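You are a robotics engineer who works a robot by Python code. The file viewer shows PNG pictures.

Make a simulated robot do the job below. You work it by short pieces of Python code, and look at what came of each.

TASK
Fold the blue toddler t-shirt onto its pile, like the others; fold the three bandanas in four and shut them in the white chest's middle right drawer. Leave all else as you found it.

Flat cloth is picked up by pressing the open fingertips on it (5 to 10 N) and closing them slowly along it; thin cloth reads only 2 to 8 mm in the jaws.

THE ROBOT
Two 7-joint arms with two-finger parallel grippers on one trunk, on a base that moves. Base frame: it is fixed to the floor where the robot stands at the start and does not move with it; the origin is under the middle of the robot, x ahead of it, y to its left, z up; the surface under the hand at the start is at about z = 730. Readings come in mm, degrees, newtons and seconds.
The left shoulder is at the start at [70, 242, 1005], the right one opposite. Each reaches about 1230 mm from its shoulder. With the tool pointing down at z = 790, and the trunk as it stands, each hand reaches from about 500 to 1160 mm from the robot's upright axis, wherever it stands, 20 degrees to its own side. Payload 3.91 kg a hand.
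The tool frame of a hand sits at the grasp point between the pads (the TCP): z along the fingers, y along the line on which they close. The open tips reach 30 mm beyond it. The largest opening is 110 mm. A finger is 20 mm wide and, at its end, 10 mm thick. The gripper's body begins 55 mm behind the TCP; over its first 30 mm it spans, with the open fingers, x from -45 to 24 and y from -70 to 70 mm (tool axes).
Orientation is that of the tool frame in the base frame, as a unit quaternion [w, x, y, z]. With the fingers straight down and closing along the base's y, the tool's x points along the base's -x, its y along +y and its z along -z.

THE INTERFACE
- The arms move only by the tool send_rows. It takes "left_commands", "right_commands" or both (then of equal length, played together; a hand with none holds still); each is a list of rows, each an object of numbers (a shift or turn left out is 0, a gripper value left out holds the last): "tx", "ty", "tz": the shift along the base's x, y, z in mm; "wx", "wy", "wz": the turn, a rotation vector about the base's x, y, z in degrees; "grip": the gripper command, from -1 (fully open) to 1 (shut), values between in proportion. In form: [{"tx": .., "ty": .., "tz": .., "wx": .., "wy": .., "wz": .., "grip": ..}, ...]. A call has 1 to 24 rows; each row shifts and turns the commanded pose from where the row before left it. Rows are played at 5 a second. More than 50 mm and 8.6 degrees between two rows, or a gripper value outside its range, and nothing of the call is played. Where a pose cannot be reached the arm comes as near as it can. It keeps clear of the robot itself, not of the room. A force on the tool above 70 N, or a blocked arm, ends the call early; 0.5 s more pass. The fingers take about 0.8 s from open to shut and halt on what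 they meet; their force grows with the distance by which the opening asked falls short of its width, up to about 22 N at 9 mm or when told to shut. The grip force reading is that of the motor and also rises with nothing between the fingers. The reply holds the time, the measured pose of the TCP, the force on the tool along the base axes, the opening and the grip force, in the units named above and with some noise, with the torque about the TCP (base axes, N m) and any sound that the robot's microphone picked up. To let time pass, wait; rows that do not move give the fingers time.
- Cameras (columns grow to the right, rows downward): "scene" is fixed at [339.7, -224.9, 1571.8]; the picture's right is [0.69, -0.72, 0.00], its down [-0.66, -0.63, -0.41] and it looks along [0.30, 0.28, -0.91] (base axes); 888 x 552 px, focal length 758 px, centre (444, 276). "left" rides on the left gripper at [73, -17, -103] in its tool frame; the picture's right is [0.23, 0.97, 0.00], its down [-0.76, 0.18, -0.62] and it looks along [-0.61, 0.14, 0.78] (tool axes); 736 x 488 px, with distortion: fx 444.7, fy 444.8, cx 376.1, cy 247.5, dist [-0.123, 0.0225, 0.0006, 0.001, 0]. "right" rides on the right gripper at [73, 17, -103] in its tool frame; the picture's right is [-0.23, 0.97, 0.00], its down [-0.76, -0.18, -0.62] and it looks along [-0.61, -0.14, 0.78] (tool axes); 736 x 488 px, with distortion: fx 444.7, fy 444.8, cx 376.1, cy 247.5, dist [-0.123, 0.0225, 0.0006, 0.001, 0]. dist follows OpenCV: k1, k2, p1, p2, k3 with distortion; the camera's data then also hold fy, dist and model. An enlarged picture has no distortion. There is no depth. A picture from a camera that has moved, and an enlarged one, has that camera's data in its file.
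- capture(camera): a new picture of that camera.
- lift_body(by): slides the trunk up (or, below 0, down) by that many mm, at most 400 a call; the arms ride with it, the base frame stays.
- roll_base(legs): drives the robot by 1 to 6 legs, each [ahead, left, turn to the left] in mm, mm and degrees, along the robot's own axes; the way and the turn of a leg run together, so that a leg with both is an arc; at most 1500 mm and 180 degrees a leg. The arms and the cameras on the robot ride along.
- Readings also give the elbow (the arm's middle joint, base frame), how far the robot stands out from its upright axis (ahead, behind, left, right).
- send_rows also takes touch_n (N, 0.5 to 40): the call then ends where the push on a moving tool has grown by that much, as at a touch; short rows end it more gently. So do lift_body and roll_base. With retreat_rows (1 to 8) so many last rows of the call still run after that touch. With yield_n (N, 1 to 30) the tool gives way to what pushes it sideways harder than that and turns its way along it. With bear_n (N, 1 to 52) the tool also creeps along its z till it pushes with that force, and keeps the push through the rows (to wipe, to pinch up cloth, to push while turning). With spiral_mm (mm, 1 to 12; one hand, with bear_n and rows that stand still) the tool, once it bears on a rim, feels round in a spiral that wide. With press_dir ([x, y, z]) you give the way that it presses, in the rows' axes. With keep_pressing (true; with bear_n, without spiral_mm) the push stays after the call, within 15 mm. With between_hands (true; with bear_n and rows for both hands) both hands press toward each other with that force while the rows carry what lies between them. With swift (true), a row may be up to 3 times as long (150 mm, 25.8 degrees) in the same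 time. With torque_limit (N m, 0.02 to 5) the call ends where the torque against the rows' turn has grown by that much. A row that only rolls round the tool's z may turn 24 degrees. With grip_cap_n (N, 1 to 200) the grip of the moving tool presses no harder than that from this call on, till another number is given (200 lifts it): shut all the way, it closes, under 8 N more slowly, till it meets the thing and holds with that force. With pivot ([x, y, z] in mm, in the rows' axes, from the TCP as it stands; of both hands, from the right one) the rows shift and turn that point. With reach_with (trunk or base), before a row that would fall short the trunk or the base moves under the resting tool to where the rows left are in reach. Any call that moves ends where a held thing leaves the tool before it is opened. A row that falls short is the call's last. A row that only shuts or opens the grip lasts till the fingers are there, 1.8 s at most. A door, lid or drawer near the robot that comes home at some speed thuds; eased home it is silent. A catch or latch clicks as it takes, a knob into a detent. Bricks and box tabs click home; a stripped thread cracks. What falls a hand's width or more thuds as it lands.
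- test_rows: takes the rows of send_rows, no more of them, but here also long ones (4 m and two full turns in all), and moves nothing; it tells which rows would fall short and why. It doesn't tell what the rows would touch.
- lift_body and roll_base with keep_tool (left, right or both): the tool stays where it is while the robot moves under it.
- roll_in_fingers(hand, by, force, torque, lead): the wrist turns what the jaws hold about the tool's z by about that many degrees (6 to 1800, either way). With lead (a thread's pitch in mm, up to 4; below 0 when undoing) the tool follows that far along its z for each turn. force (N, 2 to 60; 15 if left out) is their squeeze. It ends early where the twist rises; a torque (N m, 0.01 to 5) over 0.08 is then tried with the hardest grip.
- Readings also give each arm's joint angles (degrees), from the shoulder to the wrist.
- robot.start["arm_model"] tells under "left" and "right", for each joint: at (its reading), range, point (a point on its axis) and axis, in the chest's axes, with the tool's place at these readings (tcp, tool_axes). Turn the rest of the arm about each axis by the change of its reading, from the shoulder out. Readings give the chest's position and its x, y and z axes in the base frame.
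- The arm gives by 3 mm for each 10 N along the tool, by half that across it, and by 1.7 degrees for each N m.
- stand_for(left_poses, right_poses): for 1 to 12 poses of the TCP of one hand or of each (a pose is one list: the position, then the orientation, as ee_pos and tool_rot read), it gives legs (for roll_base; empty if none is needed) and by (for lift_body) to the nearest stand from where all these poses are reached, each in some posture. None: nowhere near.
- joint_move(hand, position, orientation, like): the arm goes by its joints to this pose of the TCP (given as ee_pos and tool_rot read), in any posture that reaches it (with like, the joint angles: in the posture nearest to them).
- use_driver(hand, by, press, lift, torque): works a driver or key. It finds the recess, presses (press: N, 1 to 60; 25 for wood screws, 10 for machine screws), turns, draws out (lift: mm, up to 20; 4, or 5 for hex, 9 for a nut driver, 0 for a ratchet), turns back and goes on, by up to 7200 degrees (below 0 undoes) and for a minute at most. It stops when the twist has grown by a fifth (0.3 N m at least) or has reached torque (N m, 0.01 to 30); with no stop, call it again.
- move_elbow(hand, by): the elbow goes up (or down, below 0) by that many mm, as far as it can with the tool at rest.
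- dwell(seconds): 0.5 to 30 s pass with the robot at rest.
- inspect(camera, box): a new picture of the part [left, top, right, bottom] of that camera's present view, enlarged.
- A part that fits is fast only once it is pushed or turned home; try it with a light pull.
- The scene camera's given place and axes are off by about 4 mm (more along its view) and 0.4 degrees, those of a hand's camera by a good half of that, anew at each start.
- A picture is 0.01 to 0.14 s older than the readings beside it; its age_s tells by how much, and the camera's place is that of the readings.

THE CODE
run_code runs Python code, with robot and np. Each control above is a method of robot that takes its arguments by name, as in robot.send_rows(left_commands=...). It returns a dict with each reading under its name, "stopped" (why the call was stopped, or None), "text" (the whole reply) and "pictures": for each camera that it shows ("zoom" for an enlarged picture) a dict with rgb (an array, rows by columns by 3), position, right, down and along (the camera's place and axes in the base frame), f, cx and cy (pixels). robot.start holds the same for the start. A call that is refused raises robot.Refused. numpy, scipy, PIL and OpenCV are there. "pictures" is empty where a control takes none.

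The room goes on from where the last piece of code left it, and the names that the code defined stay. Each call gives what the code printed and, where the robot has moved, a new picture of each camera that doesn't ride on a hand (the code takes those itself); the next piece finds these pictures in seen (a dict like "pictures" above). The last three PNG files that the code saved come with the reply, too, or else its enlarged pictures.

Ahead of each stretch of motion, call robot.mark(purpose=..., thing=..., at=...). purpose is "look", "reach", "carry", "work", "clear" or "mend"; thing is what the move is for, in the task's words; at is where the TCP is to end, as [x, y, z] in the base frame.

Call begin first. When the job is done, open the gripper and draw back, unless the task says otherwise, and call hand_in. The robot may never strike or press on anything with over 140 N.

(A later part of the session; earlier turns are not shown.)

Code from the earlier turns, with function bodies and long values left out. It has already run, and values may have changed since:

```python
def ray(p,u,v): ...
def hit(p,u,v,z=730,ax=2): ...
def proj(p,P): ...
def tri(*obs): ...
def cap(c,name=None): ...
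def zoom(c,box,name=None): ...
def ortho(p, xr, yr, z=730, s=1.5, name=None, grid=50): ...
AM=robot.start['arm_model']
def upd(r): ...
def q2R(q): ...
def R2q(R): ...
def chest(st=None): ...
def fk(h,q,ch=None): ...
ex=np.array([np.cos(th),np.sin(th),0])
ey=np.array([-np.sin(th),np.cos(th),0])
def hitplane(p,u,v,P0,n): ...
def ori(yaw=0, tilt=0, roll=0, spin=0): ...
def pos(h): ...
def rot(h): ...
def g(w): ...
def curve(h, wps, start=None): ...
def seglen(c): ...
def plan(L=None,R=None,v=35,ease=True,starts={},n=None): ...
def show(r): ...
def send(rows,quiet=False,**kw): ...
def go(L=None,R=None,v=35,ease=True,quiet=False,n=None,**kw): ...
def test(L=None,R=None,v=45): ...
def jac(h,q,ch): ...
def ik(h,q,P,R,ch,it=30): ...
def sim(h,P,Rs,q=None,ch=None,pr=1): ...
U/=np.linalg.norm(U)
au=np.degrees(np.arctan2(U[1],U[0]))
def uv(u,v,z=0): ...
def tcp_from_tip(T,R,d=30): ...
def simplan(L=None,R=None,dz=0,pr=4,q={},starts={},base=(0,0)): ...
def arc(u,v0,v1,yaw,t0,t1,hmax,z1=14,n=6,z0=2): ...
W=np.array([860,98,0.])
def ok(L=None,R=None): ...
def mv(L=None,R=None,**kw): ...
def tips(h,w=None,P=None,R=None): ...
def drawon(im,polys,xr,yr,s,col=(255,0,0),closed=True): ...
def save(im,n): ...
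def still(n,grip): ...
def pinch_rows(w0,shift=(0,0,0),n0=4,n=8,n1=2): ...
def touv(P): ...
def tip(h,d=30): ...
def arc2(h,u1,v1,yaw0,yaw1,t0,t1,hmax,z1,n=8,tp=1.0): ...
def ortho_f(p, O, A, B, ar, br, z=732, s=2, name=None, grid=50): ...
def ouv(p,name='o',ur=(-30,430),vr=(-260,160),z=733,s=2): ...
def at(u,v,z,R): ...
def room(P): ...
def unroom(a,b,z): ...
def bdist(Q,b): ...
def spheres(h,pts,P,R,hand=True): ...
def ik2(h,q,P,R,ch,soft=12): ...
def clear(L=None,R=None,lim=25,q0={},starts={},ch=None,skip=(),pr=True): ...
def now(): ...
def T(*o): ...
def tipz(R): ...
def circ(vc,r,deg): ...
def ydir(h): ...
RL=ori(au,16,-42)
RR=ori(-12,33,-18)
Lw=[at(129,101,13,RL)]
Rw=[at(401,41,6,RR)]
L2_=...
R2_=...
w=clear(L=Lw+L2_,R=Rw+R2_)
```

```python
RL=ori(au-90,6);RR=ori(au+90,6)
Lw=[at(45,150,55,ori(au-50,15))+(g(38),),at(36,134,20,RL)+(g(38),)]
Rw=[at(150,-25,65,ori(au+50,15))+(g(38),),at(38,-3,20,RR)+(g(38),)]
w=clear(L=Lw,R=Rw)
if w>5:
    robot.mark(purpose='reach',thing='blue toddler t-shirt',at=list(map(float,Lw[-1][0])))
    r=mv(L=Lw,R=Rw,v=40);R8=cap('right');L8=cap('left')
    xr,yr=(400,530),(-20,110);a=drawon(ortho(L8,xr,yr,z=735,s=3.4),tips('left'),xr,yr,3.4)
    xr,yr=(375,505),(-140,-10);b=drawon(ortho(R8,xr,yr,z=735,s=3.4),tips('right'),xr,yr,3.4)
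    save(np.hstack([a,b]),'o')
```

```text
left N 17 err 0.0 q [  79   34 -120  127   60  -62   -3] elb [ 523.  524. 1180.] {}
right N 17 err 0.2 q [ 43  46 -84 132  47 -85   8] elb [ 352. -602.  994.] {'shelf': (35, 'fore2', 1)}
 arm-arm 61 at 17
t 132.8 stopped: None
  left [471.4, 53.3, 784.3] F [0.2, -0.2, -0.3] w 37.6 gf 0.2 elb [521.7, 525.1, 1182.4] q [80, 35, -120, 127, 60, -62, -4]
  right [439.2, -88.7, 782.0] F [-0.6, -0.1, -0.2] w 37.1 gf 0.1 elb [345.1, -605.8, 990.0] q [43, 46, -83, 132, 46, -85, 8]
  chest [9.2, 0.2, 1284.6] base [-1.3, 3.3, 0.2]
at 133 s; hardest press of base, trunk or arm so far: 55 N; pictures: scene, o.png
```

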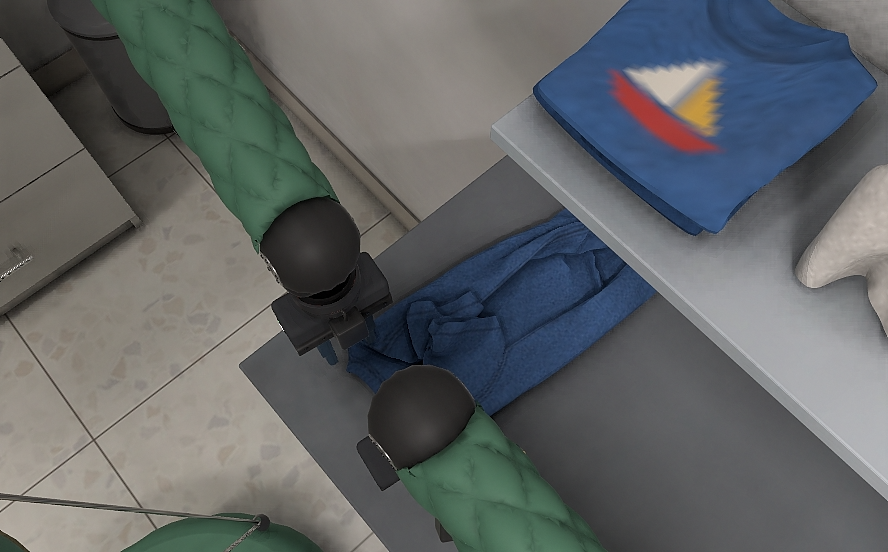

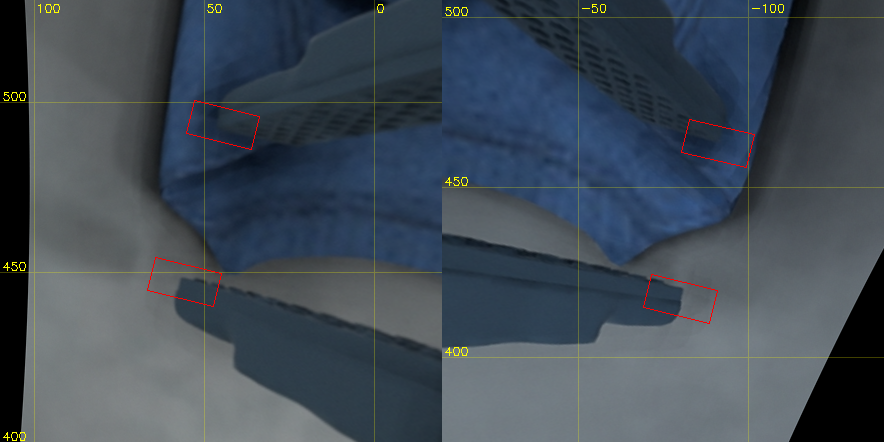

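```python
Lw=[at(36,134,6,RL)];Rw=[at(39,1,6,RR)]
robot.mark(purpose='reach',thing='blue toddler t-shirt',at=list(map(float,Lw[-1][0])))
r=go(L=Lw,R=Rw,n=3,quiet=True)
r=send(dict(left_commands=pinch_rows(38,U*16,n0=3,n=7,n1=3),right_commands=pinch_rows(38,U*16,n0=3,n=7,n1=3)),bear_n=6,press_dir=[0,0,-1])
print(touv(tip('left')),touv(tip('right')));L9=cap('left','l');R9=cap('right','r')
```

```text
t 136.6 stopped: None
  left [485.6, 47.3, 765.0] F [-0.9, 0.3, 5.7] w 0.0 gf 14.9 elb [525.2, 517.6, 1179.5] q [79, 33, -121, 124, 59, -60, -4]
  right [454.9, -86.8, 764.1] F [-2.3, -0.8, 5.7] w 0.0 gf 10.2 elb [352.2, -594.8, 990.1] q [43, 45, -84, 129, 46, -83, 6]
  chest [8.5, 0.4, 1284.1] base [-1.3, 3.3, 0.2]
[ 51.7 133.5   5.2] [53.4  2.1  4.3]
at 137 s; hardest press of base, trunk or arm so far: 55 N; pictures: scene, l.png, r.png
```

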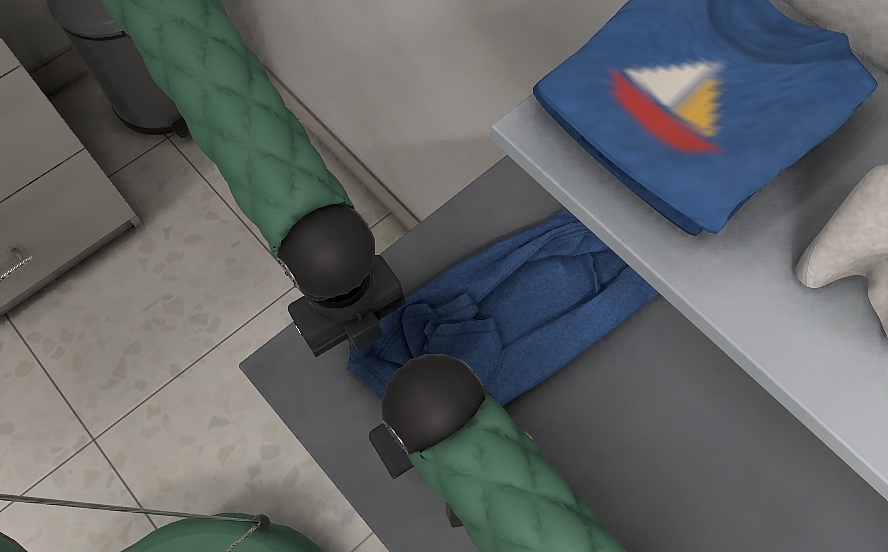

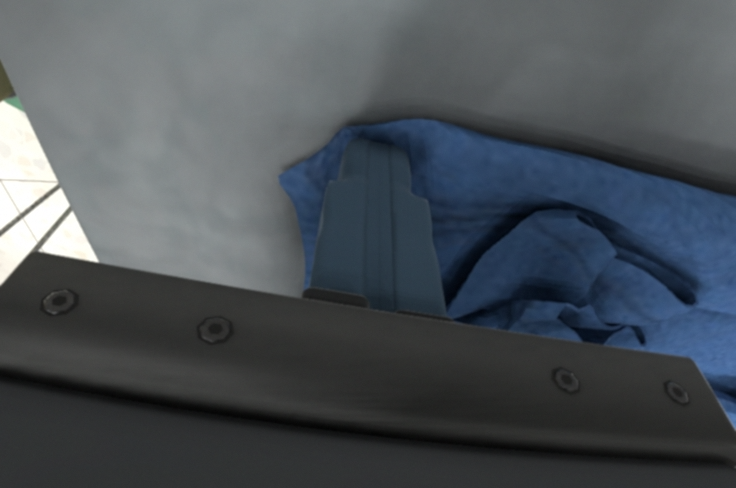

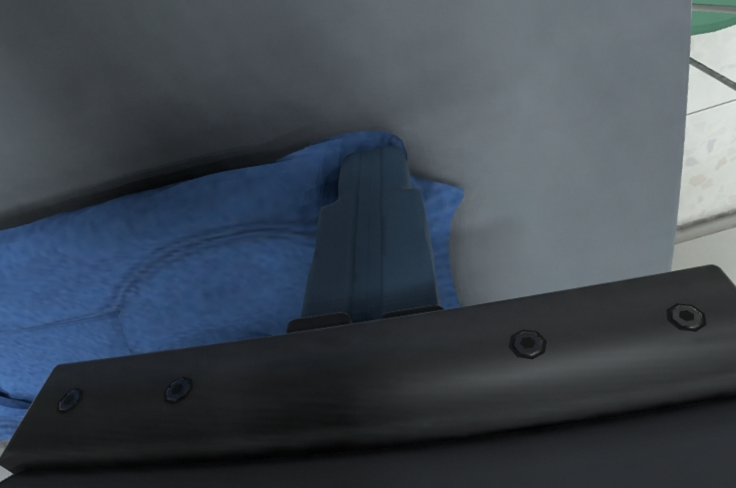

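```python
RL=ori(au-90,3,5);RR=ori(au+90,3,-5)
Lw=[at(52,134,18,RL)+(g(10),),at(51,133,18,RL)+(g(32),),at(51,133,5,RL)+(g(32),)]
Rw=[at(53,2,18,RR)+(g(10),),at(53,3,18,RR)+(g(32),),at(53,3,5,RR)+(g(32),)]
robot.mark(purpose='mend',thing='blue toddler t-shirt',at=list(map(float,Lw[-1][0])))
r=go(L=Lw[:2],R=Rw[:2],n=4,quiet=True);R8=cap('right');L8=cap('left')
xr,yr=(400,530),(-20,110);a=drawon(ortho(L8,xr,yr,z=735,s=3.4),tips('left'),xr,yr,3.4)
xr,yr=(375,505),(-140,-10);b=drawon(ortho(R8,xr,yr,z=735,s=3.4),tips('right'),xr,yr,3.4)
save(np.hstack([a,b]),'o')
```

```text
at 138 s; hardest press of base, trunk or arm so far: 55 N; pictures: scene, o.png
```

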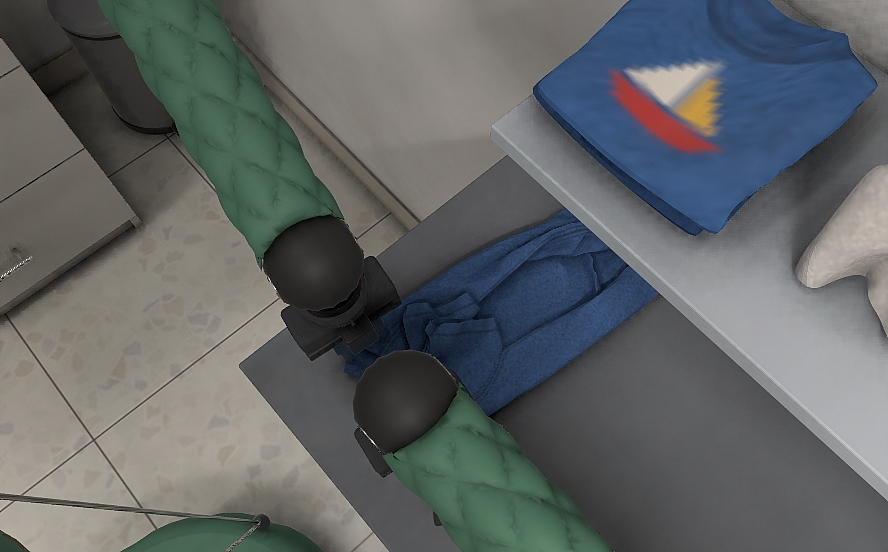

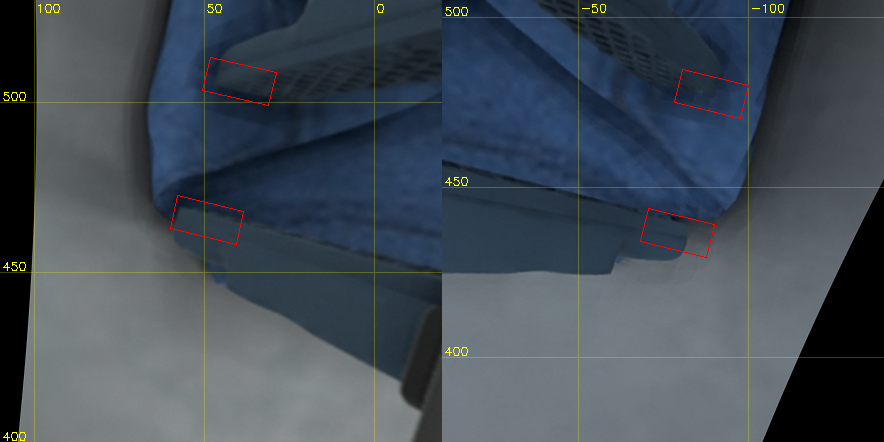

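```python
r=go(L=[at(51,135,5,RL)],R=[at(53,2,5,RR)],n=2,quiet=True)
r=send(dict(left_commands=pinch_rows(32,U*9,n0=3,n=7,n1=3),right_commands=pinch_rows(32,U*9,n0=3,n=7,n1=3)),bear_n=8,press_dir=[0,0,-1])
print(touv(tip('left')),touv(tip('right')));L9=cap('left','l');R9=cap('right','r')
```

```text
t 141.2 stopped: None
  left [491.6, 46.1, 764.1] F [-1.1, 0.3, 7.4] w 6.2 gf 4.4 elb [527.8, 507.9, 1170.9] q [78, 32, -121, 125, 52, -64, 0]
  right [459.3, -85.7, 763.2] F [-1.8, 0.9, 7.8] w 8.1 gf 6.8 elb [361.5, -585.5, 986.3] q [44, 44, -85, 130, 41, -87, 8]
  chest [8.8, 1.4, 1284.7] base [-1.3, 3.3, 0.2]
[ 60.4 135.2   4.3] [60.1  2.8  3.4]
at 141 s; hardest press of base, trunk or arm so far: 55 N; pictures: scene, l.png, r.png
```

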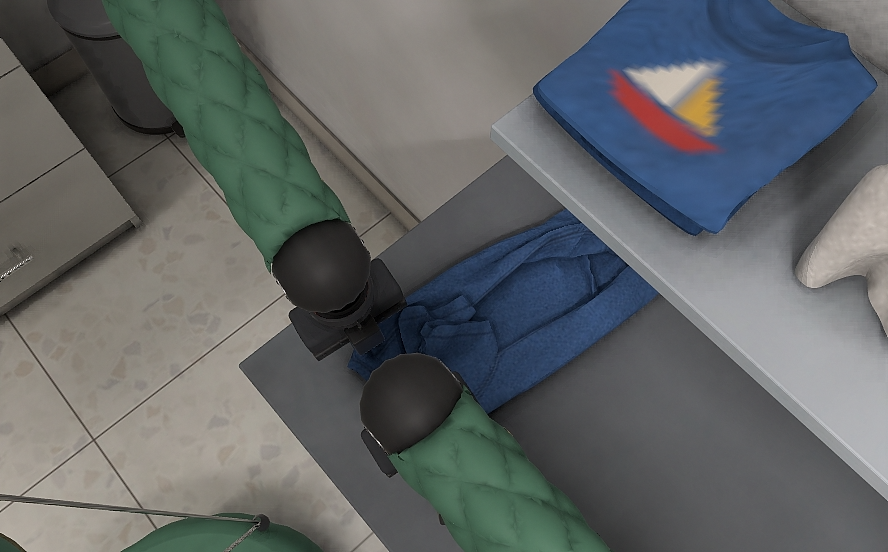

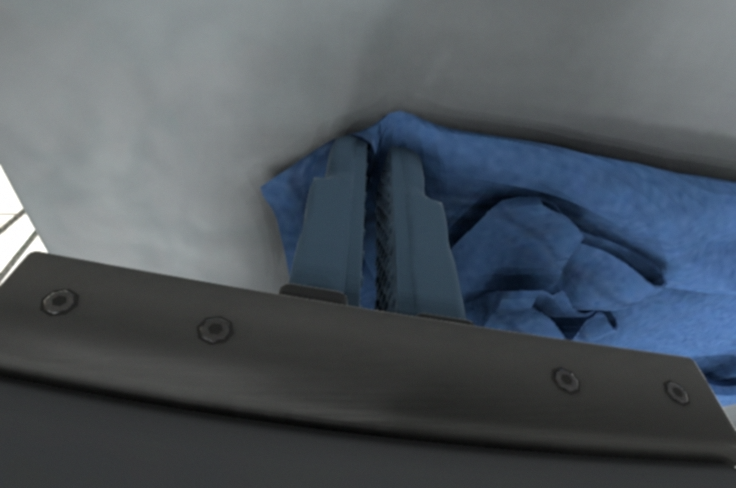

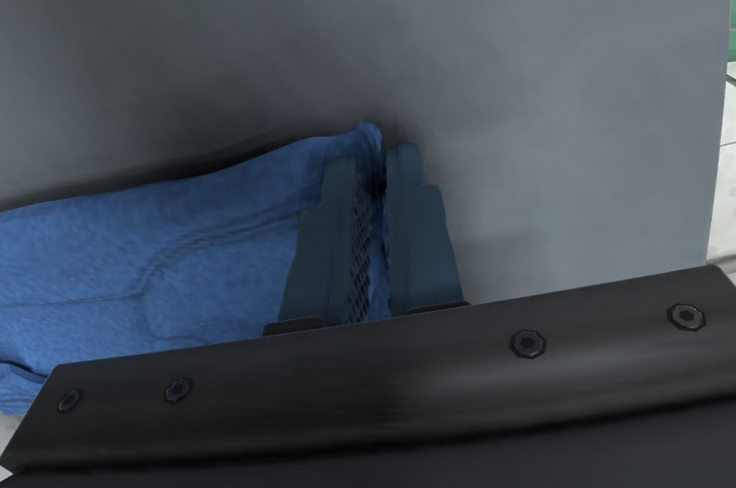

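```python
print(room([tip('left'),tip('right')]))
YAW=-4.5
def ar(a,b,z,R): return (tcp_from_tip(unroom(a,b,730+z+tipz(R)),R),R)
def oroom(p,name='o',ar_=(-560,20),br=(-480,60),z=735,s=1.6,grid=50): return ortho_f(p,W,ex,ey,ar_,br,z=z,s=s,name=name,grid=grid)
Lw=[ar(-395,-98,12,ori(au-88,4,6)),ar(-440,-128,13,ori(-98,5,8)),ar(-482,-141,12,ori(YAW-90,6,10))]
Rw=[ar(-412,-229,12,ori(au+92,4,-6)),ar(-448,-260,13,ori(82,5,-8)),ar(-482,-273,12,ori(YAW+90,6,-10))]
w=clear(L=Lw,R=Rw)
if w>5:
    robot.mark(purpose='work',thing='blue toddler t-shirt',at=list(map(float,Lw[-1][0])))
    r=mv(L=Lw,R=Rw,v=20);S=cap('scene');oroom(S);L7=cap('left','l');R7=cap('right','r')
```

```text
[[-360.7  -82.7  734.3]
 [-382.1 -213.4  733.4]]
left N 5 err 0.0 q [  69   27 -120  135   36  -77   25] elb [ 527.  462. 1091.] {}
right N 5 err 0.0 q [ 39  54 -92 142  27 -83   5] elb [ 289. -654. 1014.] {}
 arm-arm 48 at 0
t 143.2 stopped: None
  left [361.1, -0.0, 773.4] F [0.0, -0.5, 0.7] w 2.1 gf 22.3 elb [521.4, 465.3, 1086.9] q [69, 27, -120, 135, 36, -77, 24]
  right [351.2, -140.9, 772.5] F [-0.5, 0.3, -0.4] w 6.5 gf 2.2 elb [290.9, -654.8, 1008.4] q [38, 54, -91, 142, 27, -83, 5]
  chest [7.6, -0.1, 1285.1] base [-1.3, 3.3, 0.2]
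at 143 s; hardest press of base, trunk or arm so far: 55 N; pictures: scene, o.png, l.png, r.png
```

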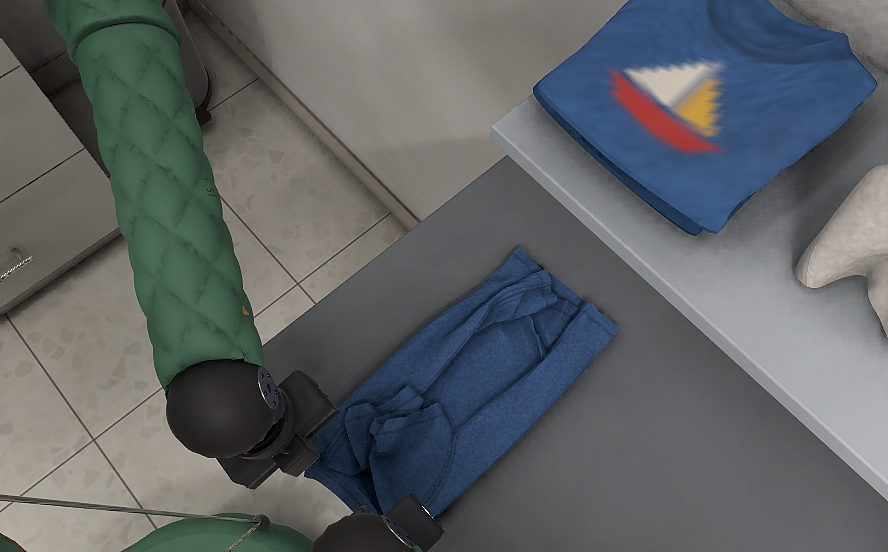

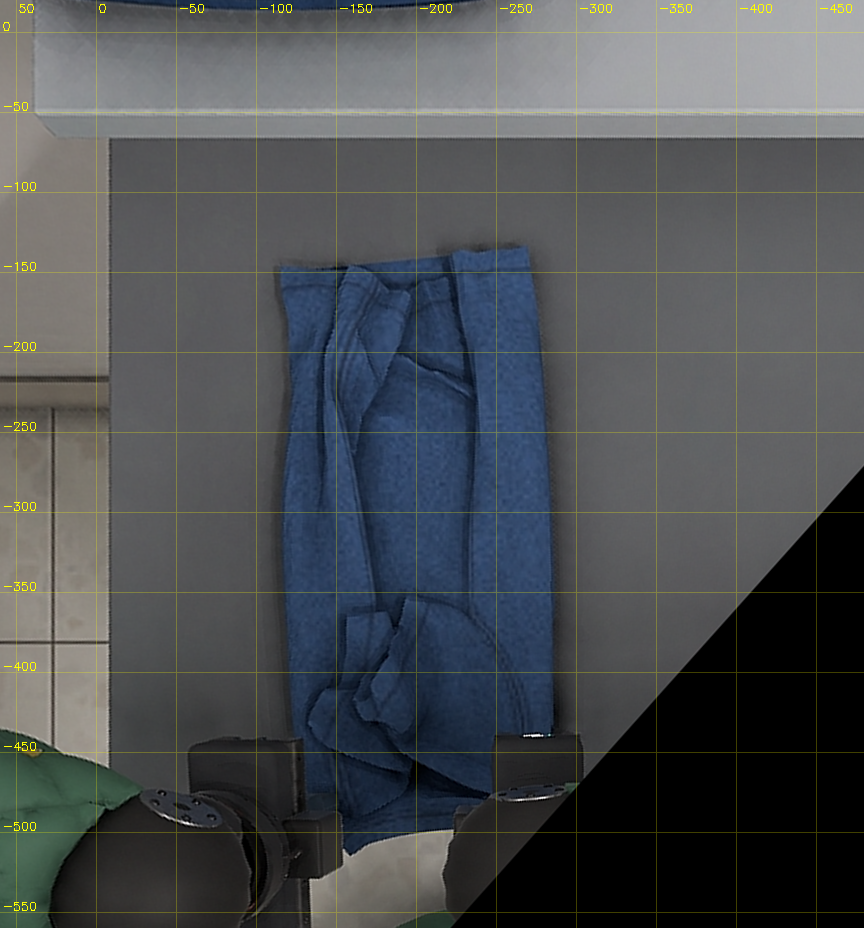

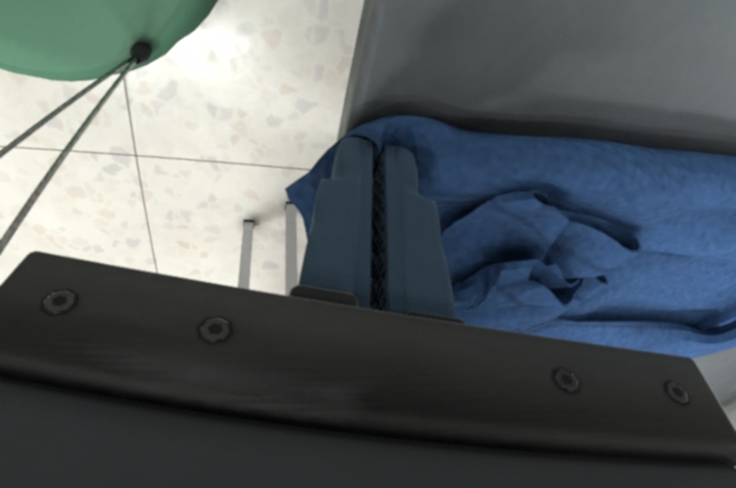

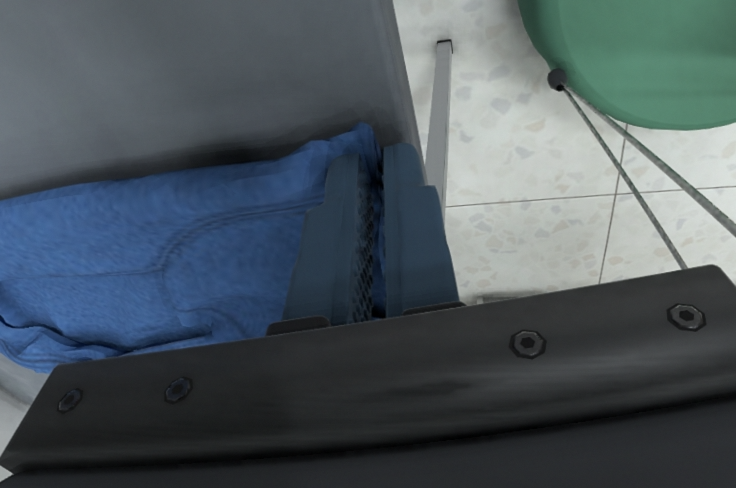

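```python
zoom('left',[240,60,500,260],'z1');zoom('right',[260,70,500,260],'z2');zoom('scene',[260,400,460,552],'z3');
```

```text
at 143 s; hardest press of base, trunk or arm so far: 55 N; pictures: z1.png, z2.png, z3.png
```

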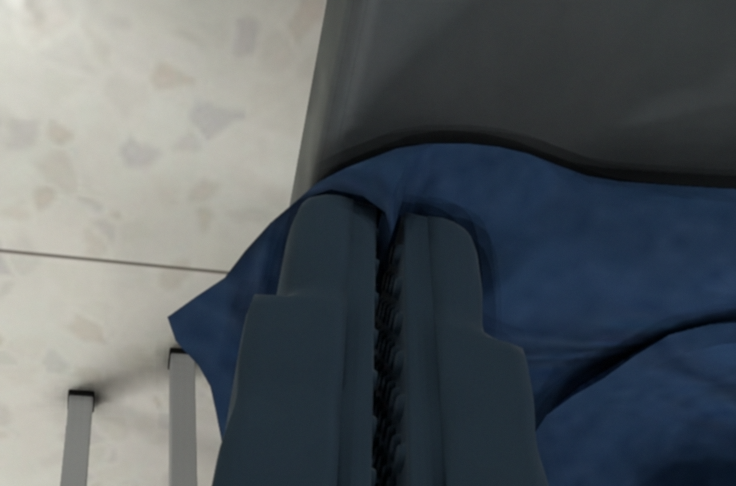

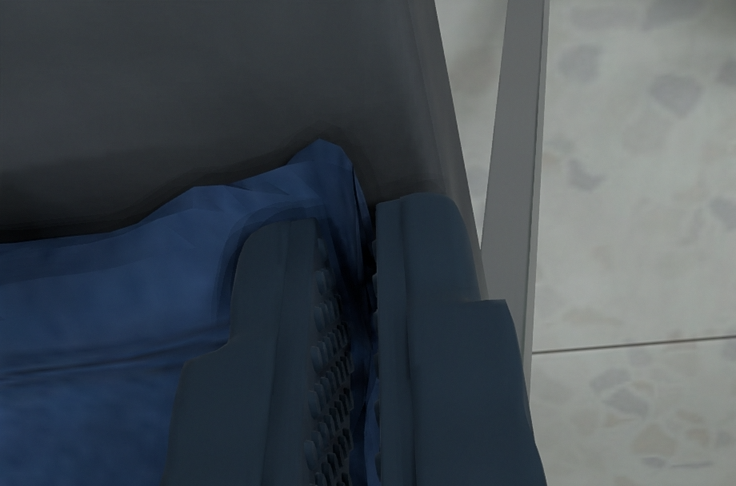

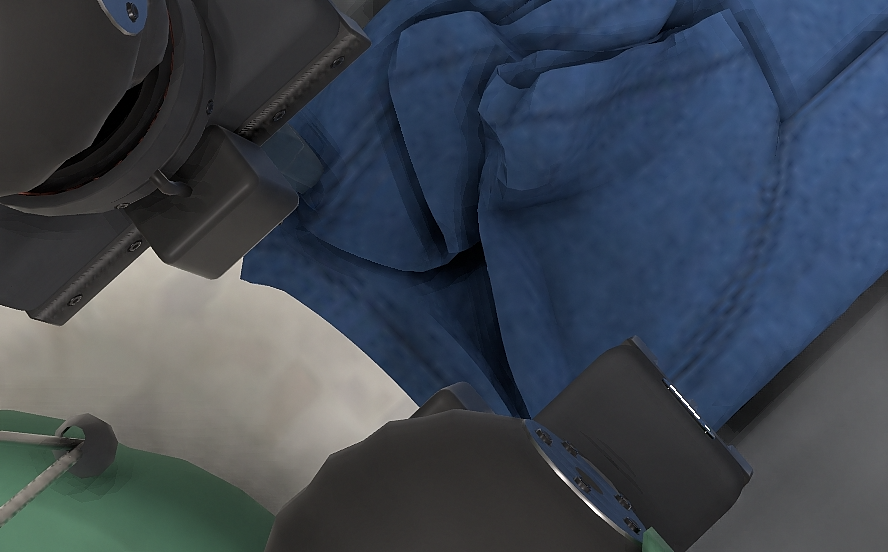

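```python
RL=ori(YAW-90,6,10)
Lw=[ar(-503,-141,7,RL)];Rw=[ar(-503,-273,9,ori(YAW+90,6,-12))]
RL2=ori(YAW-90,6,45)
def ar0(a,b,z,R): return (tcp_from_tip(unroom(a,b,730+z),R),R)
L2_=[ar(-503,-141,9,RL)+(g(16),),ar(-510,-141,26,ori(YAW-90,6,20))+(g(40),),ar0(-530,-141,32,RL2)+(g(68),)]
w=clear(L=Lw+L2_+[ar0(-502,-141,2,RL2)],R=Rw)
if w>5:
    robot.mark(purpose='mend',thing='blue toddler t-shirt',at=list(map(float,L2_[-1][0])))
    r=mv(L=Lw,R=Rw,n=3,quiet=True);r=go(L=L2_[:1],n=2,quiet=True);r=mv(L=L2_[1:],v=30);L7=cap('left','l')
```

```text
left N 9 err 0.0 q [  54   24 -127  135  -12 -102   26] elb [464. 443. 973.] {}
right N 9 err 4.1 q [ 14  51 -69 143  19 -89  -8] elb [ 174. -641.  935.] {}
 arm-arm 58 at 1
t 147.7 stopped: None
  left [299.8, 5.3, 784.2] F [0.1, -0.7, 0.1] w 67.8 gf 0.1 elb [490.3, 411.6, 985.8] q [57, 21, -132, 140, -10, -108, 31]
  right [332.9, -137.8, 771.6] F [-0.4, 0.3, -0.5] w 4.0 gf 22.2 elb [279.6, -650.7, 997.4] q [36, 53, -93, 143, 21, -85, 6]
  chest [9.2, -0.6, 1283.3] base [-1.3, 3.3, 0.2]
at 148 s; hardest press of base, trunk or arm so far: 55 N; pictures: scene, l.png
```

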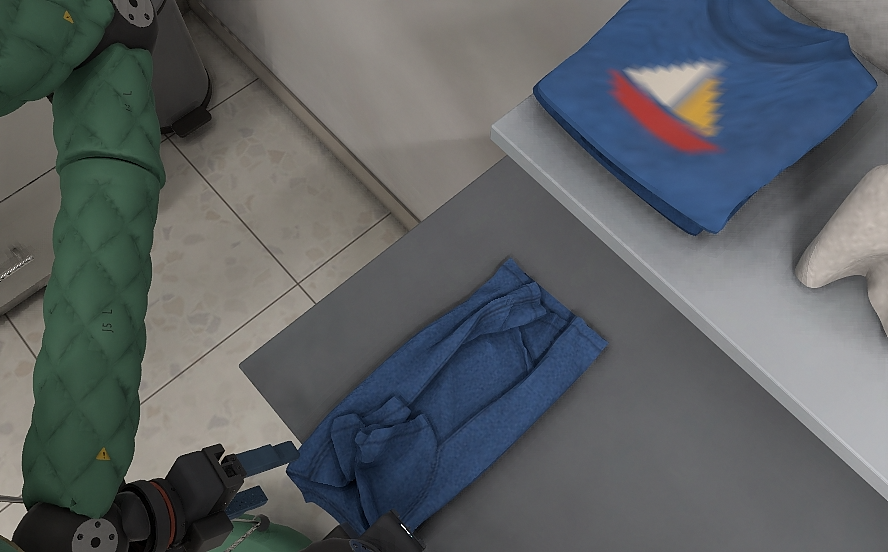

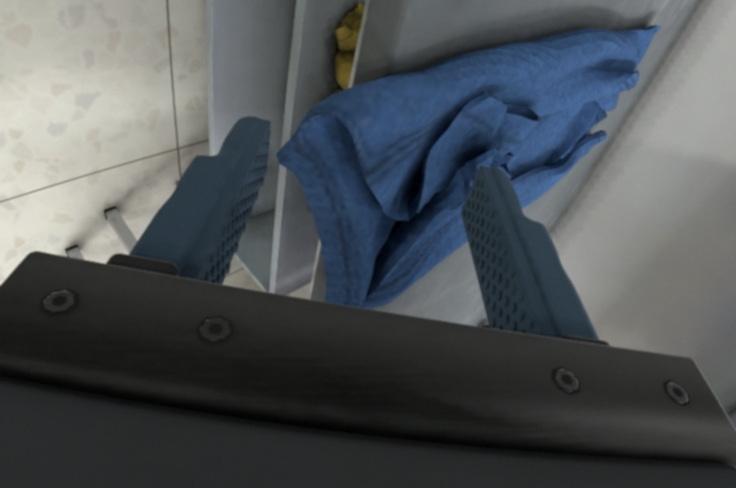

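```python
S=cap('scene');Zs=zoom('scene',[250,420,390,540],'z1');zoom('right',[260,70,500,260],'z2')
def TR(*o):
    X,e=tri(*o);return room(X)[0]-[0,0,730],e
print(TR((S,305,501),(L7,278,155)),TR((S,286,472),(L7,310,112)))
print(room([hit(S,262,395),hit(S,385,548)]))
```

```text
(array([-528.5, -171.5,  -27.8]), [2.7, 2.7]) (array([-526.6, -138.4,   -9.9]), [0.0, 0.0])
[[-494.7  -53.9  730. ]
 [-496.1 -273.   730. ]]
at 148 s; hardest press of base, trunk or arm so far: 55 N; pictures: z1.png, z2.png
```

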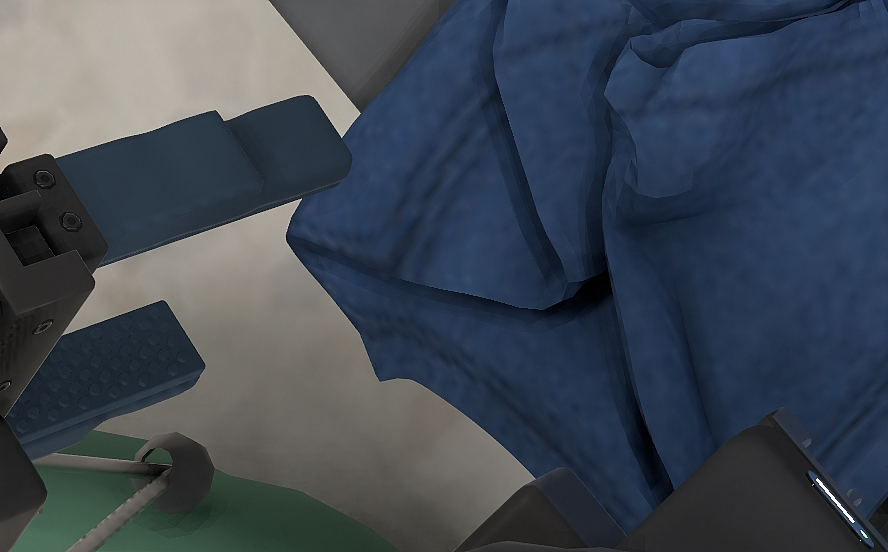

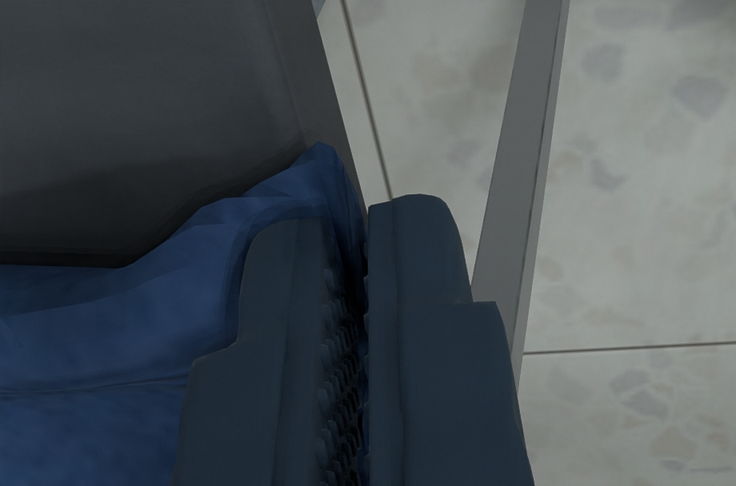

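```python
Lw=[ar0(-532,-146,16,RL2)+(g(68),),ar0(-507,-147,-9,RL2)+(g(68),)]
L2_=[ar0(-506,-147,-3,RL2)+(g(36),),ar0(-505,-147,3,RL2)+(g(0),)]
w=clear(L=Lw+L2_)
if w>5:
    robot.mark(purpose='mend',thing='blue toddler t-shirt',at=list(map(float,L2_[-1][0])))
    r=mv(L=Lw,n=5,quiet=True);L7=cap('left','l0');r=go(L=L2_,n=7,ease=False,quiet=True);r=send(dict(left_commands=still(2,1)));L7=cap('left','l')
```

```text
left N 4 err 0.1 q [  49   27 -122  136  -14 -102   21] elb [433. 459. 944.] {}
 arm-arm 54 at 4
t 151.3 stopped: None
  left [325.1, -4.9, 754.2] F [-0.3, -0.3, -0.6] w 4.2 gf 14.8 elb [433.7, 460.1, 946.2] q [49, 27, -123, 135, -15, -101, 21]
  right [332.9, -137.8, 771.7] F [-0.1, 1.0, 0.9] w 4.0 gf 22.2 elb [281.2, -651.9, 995.5] q [36, 53, -93, 143, 21, -85, 6]
  chest [9.1, -0.6, 1283.3] base [-1.3, 3.3, 0.2]
at 151 s; hardest press of base, trunk or arm so far: 55 N; pictures: scene, l0.png, l.png
```

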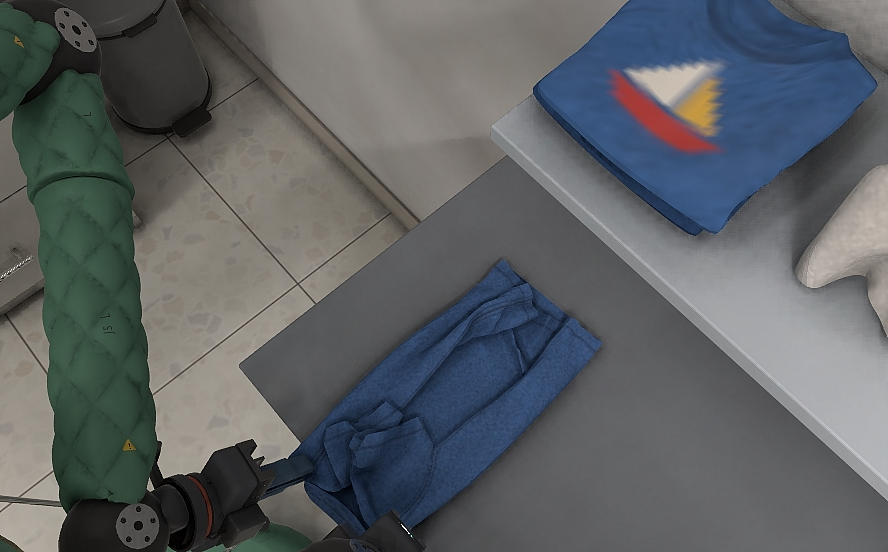

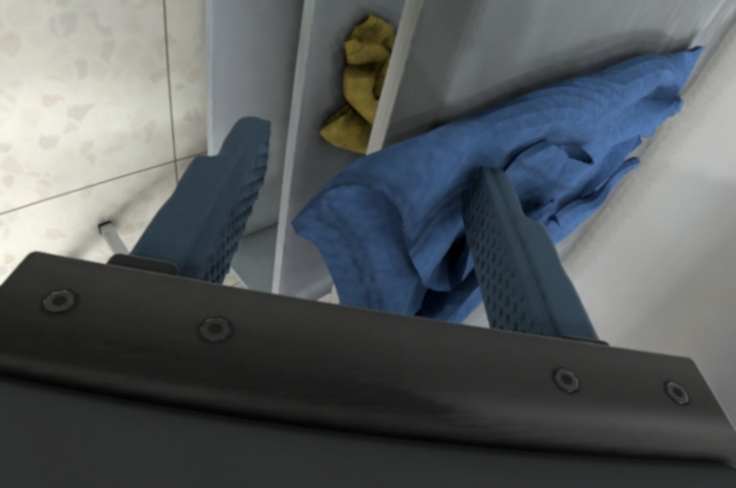

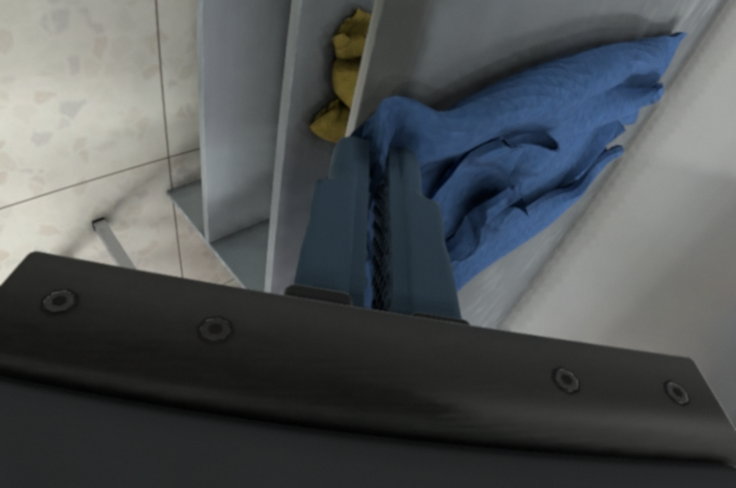

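```python
path=[(-495,42,36,14),(-445,92,27,16),(-375,118,20,18),(-305,104,16,16),(-240,70,10,10),(-192,40,-2,-2),(-168,20,-16,-16)]
Lw=[];Rw=[]
for i,(a,z,rl,rr) in enumerate(path):
    s=(i+1)/len(path)
    Lw.append(ar(a,-146+12*s,z,ori(YAW-90,6+6*np.sin(np.pi*s),rl)));Rw.append(ar(a+2+4*s,-274+11*s,z,ori(YAW+90,6+6*np.sin(np.pi*s),-rr)))
w=clear(L=Lw,R=Rw)
if w>8:
    robot.mark(purpose='work',thing='blue toddler t-shirt',at=list(map(float,Lw[-1][0])))
    r=mv(L=Lw,R=Rw,v=24);S=cap('scene');oroom(S);L7=cap('left','l');R7=cap('right','r');now()
```

```text
left N 16 err 0.7 q [ 66  25 -92  92  85 -80 -28] elb [ 533.  439. 1081.] {'shelf': (36, 'fore2', 11)}
right N 16 err 41.9 q [  36   34  -50   99   65 -103  -35] elb [ 365. -518.  923.] {'shelf': (20, 'fore2', 11), 'pile': (53, 'fore2', 11), 'wall': (54, 'fore2', 16), 'table': (15, 'fore1', 13), 'heaps': (-5, 'upper', 16)}
 arm-arm 54 at 16
at 151 s; hardest press of base, trunk or arm so far: 55 N; pictures: none, as the robot has not moved
```

```python
for h in AM: AM[h]['range'][3]=[2,145.5]
path=[(-486,42,34,8),(-440,92,26,10),(-375,118,20,14),(-305,104,16,15),(-240,70,10,10),(-192,40,-2,-2),(-168,20,-16,-16)]
Lw=[];Rw=[]
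for i,(a,z,rl,rr) in enumerate(path):
    s=(i+1)/len(path)
    Lw.append(ar(a,-146+12*s,z,ori(YAW-90,6+6*np.sin(np.pi*s),rl)));Rw.append(ar(a+2+4*s,-274+11*s,z,ori(YAW+90,4+4*np.sin(np.pi*s),-rr)))
w=clear(L=Lw,R=Rw)
if w>8:
    robot.mark(purpose='work',thing='blue toddler t-shirt',at=list(map(float,Lw[-1][0])))
    r=mv(L=Lw,R=Rw,v=24);S=cap('scene');oroom(S);L7=cap('left','l');R7=cap('right','r');now()
```

```text
left N 16 err 0.1 q [ 69  25 -96  92  87 -78 -27] elb [ 540.  438. 1098.] {'shelf': (36, 'fore2', 11)}
right N 16 err 10.1 q [  38   35  -53   99   66 -103  -34] elb [ 376. -523.  935.] {'shelf': (19, 'fore2', 11), 'pile': (51, 'fore2', 11), 'wall': (53, 'fore2', 16), 'table': (46, 'upper', 14), 'heaps': (-13, 'upper', 14)}
 arm-arm 50 at 16
at 151 s; hardest press of base, trunk or arm so far: 55 N; pictures: none, as the robot has not moved
```

```python
w=clear(L=Lw[:3],R=Rw[:3])
if w>8:
    robot.mark(purpose='work',thing='blue toddler t-shirt',at=list(map(float,Lw[-1][0])))
    r=mv(L=Lw[:3],R=Rw[:3],v=24);zoom('scene',[300,200,640,500],'z1');L7=cap('left','l');R7=cap('right','r')
    w=clear(L=Lw[3:],R=Rw[3:])
```

```text
left N 8 err 0.0 q [  65   36 -100  137   37  -81    9] elb [ 486.  530. 1088.] {}
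right N 8 err 9.2 q [  12   40  -40  143   33 -103  -25] elb [ 190. -573.  872.] {}
 arm-arm 54 at 1
TEST: right hand would fall short: row 3 (row 3: joint 4 at its end (1 is at the shoulder); short by 28.0 mm and 1.0 degrees; another posture of the arm reaches the last pose; with reach_with the robot looks for a place from which the rows are in reach)
Traceback (most recent call last):
  File "code74", line 5, in <module>
    r=mv(L=Lw[:3],R=Rw[:3],v=24);zoom('scene',[300,200,640,500],'z1');L7=cap('left','l');R7=cap('right','r')
  File "code11", line 16, in mv
    if not ok(L,R): raise RuntimeError('not in reach')
                    ^^^^^^^^^^^^^^^^^^^^^^^^^^^^^^^^^^
RuntimeError: not in reach
at 151 s; hardest press of base, trunk or arm so far: 55 N; pictures: scene
```

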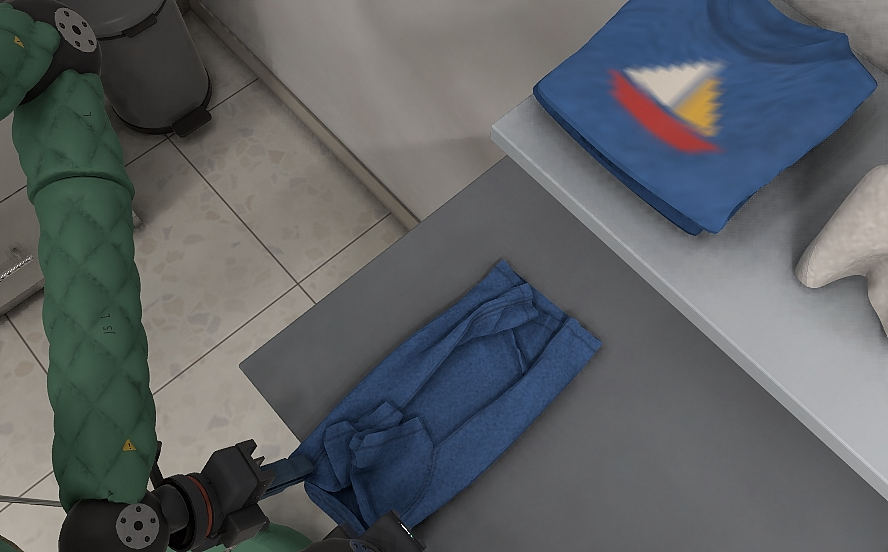

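```python
def mk(path):
    Lw=[];Rw=[]
    for i,(a,z,rl,rr) in enumerate(path):
        s=(i+1)/len(path)
        Lw.append(ar(a,-146+12*s,z,ori(YAW-90,6+6*np.sin(np.pi*s),rl)));Rw.append(ar(a+2+4*s,-274+11*s,z,ori(YAW+90,4,-rr)))
    return Lw,Rw
path=[(-486,40,34,4),(-440,88,26,0),(-375,112,20,6),(-305,100,16,14),(-240,68,10,10),(-192,40,-2,-2),(-168,20,-16,-16)]
Lw,Rw=mk(path);w=clear(L=Lw,R=Rw);print(ok(Lw,Rw))
```

```text
left N 16 err 0.1 q [ 69  25 -96  92  87 -78 -27] elb [ 541.  437. 1099.] {'shelf': (37, 'fore2', 11)}
right N 16 err 0.0 q [ 56  41 -78  99  79 -87 -29] elb [ 434. -567. 1048.] {'shelf': (8, 'fore1', 15), 'pile': (51, 'fore2', 12), 'stuff': (39, 'fore1', 16), 'wall': (54, 'fore2', 16)}
 arm-arm 50 at 16
True
at 151 s; hardest press of base, trunk or arm so far: 55 N; pictures: scene
```

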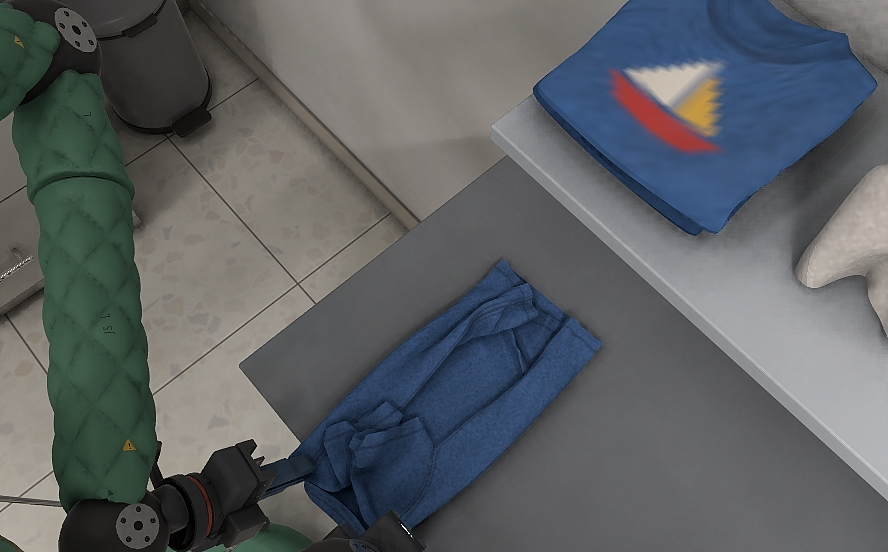

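```python
robot.mark(purpose='work',thing='blue toddler t-shirt',at=list(map(float,Lw[-1][0])))
r=mv(L=Lw[:3],R=Rw[:3],v=24);L7=cap('left','l');R7=cap('right','r')
w=clear(L=Lw[3:],R=Rw[3:])
```

```text
t 153.9 stopped: None
  left [465.2, -5.9, 876.0] F [-0.5, -0.3, -0.4] w 4.2 gf 14.3 elb [482.5, 527.6, 1089.8] q [66, 36, -100, 137, 36, -80, 9]
  right [464.3, -140.8, 874.7] F [-0.4, 0.9, -0.6] w 3.9 gf 21.6 elb [356.1, -645.9, 1063.9] q [51, 52, -81, 139, 52, -89, -2]
  chest [9.3, 0.1, 1284.8] base [-1.3, 3.3, 0.2]
left N 10 err 0.0 q [ 69  25 -96  91  88 -78 -27] elb [ 542.  437. 1101.] {'shelf': (37, 'fore2', 5)}
right N 10 err 0.0 q [ 56  41 -78  99  79 -87 -29] elb [ 434. -567. 1050.] {'shelf': (7, 'fore1', 10), 'pile': (51, 'fore2', 6), 'stuff': (38, 'fore1', 10), 'wall': (54, 'fore2', 10)}
 arm-arm 50 at 10
at 154 s; hardest press of base, trunk or arm so far: 55 N; pictures: scene, l.png, r.png
```

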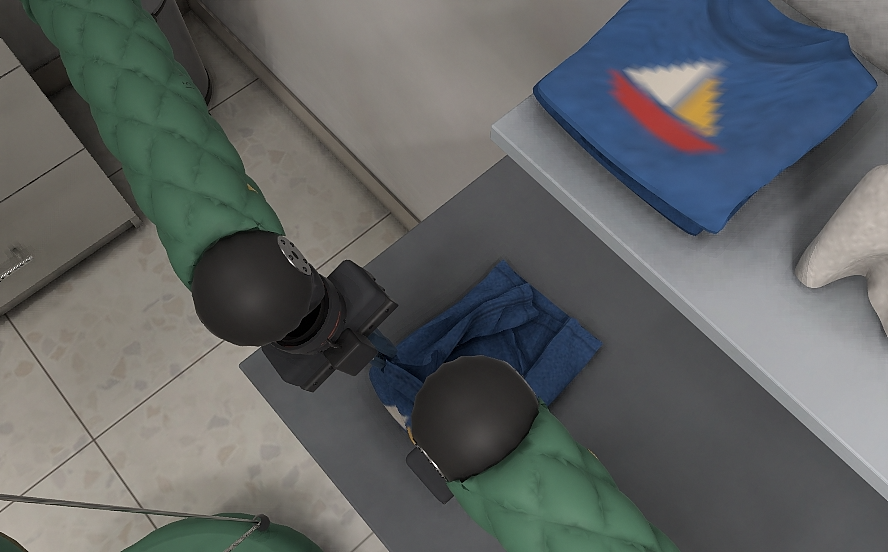

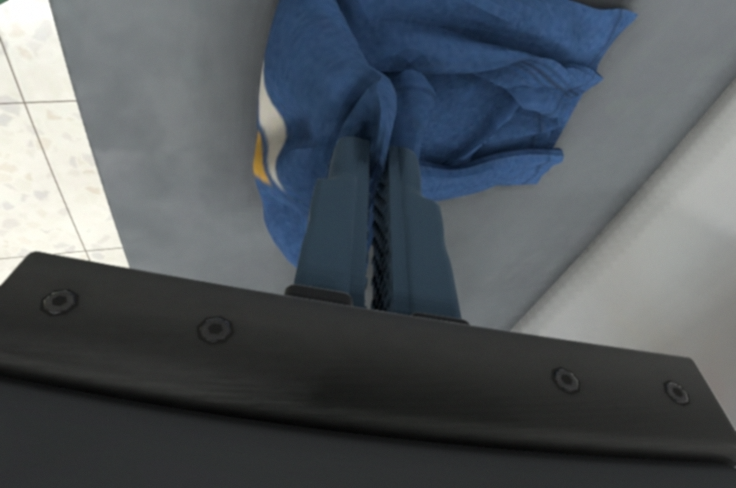

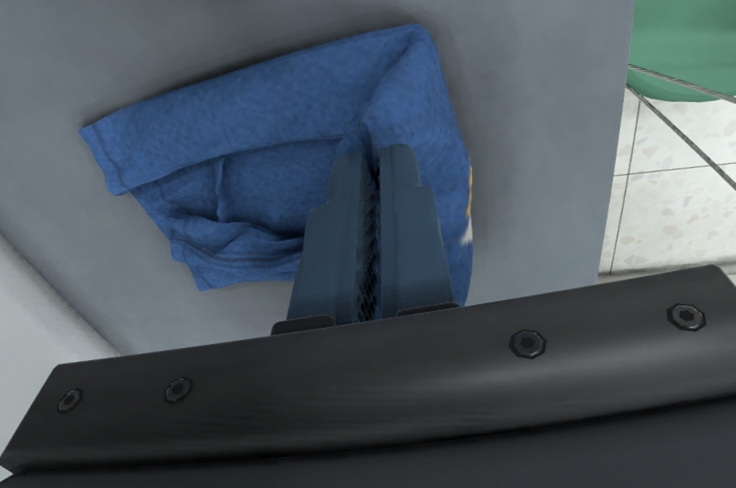

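```python
path[3:]=[(-305,100,16,14),(-240,68,10,12),(-192,40,-2,4),(-170,20,-16,-6)]
Lw,Rw=mk(path);w=clear(L=Lw[3:],R=Rw[3:])
if w>10:
    r=mv(L=Lw[3:],R=Rw[3:],v=24);S=cap('scene');oroom(S);L7=cap('left','l');R7=cap('right','r');now()
```

```text
left N 10 err 0.0 q [ 69  25 -96  92  87 -78 -27] elb [ 541.  438. 1101.] {'shelf': (37, 'fore2', 5)}
right N 10 err 0.0 q [ 55  43 -79 104  69 -82 -26] elb [ 421. -583. 1051.] {'shelf': (14, 'fore1', 10), 'pile': (54, 'fore2', 6), 'stuff': (45, 'fore1', 10)}
 arm-arm 51 at 10
t 157.4 stopped: None
  left [688.7, -20.6, 782.1] F [0.2, -0.6, 0.8] w 4.2 gf 14.1 elb [540.0, 439.5, 1099.0] q [69, 25, -95, 93, 86, -78, -27]
  right [679.6, -154.2, 778.9] F [-0.1, 0.1, 0.9] w 4.1 gf 22.5 elb [420.8, -581.2, 1050.0] q [55, 43, -79, 105, 69, -82, -25]
  chest [12.0, -0.1, 1285.0] base [-1.3, 3.3, 0.2]
left {'wall': (64, 'fore2')}
right {'shelf': (13, 'fore1'), 'stuff': (44, 'fore1')}
at 157 s; hardest press of base, trunk or arm so far: 55 N; pictures: scene, o.png, l.png, r.png
```

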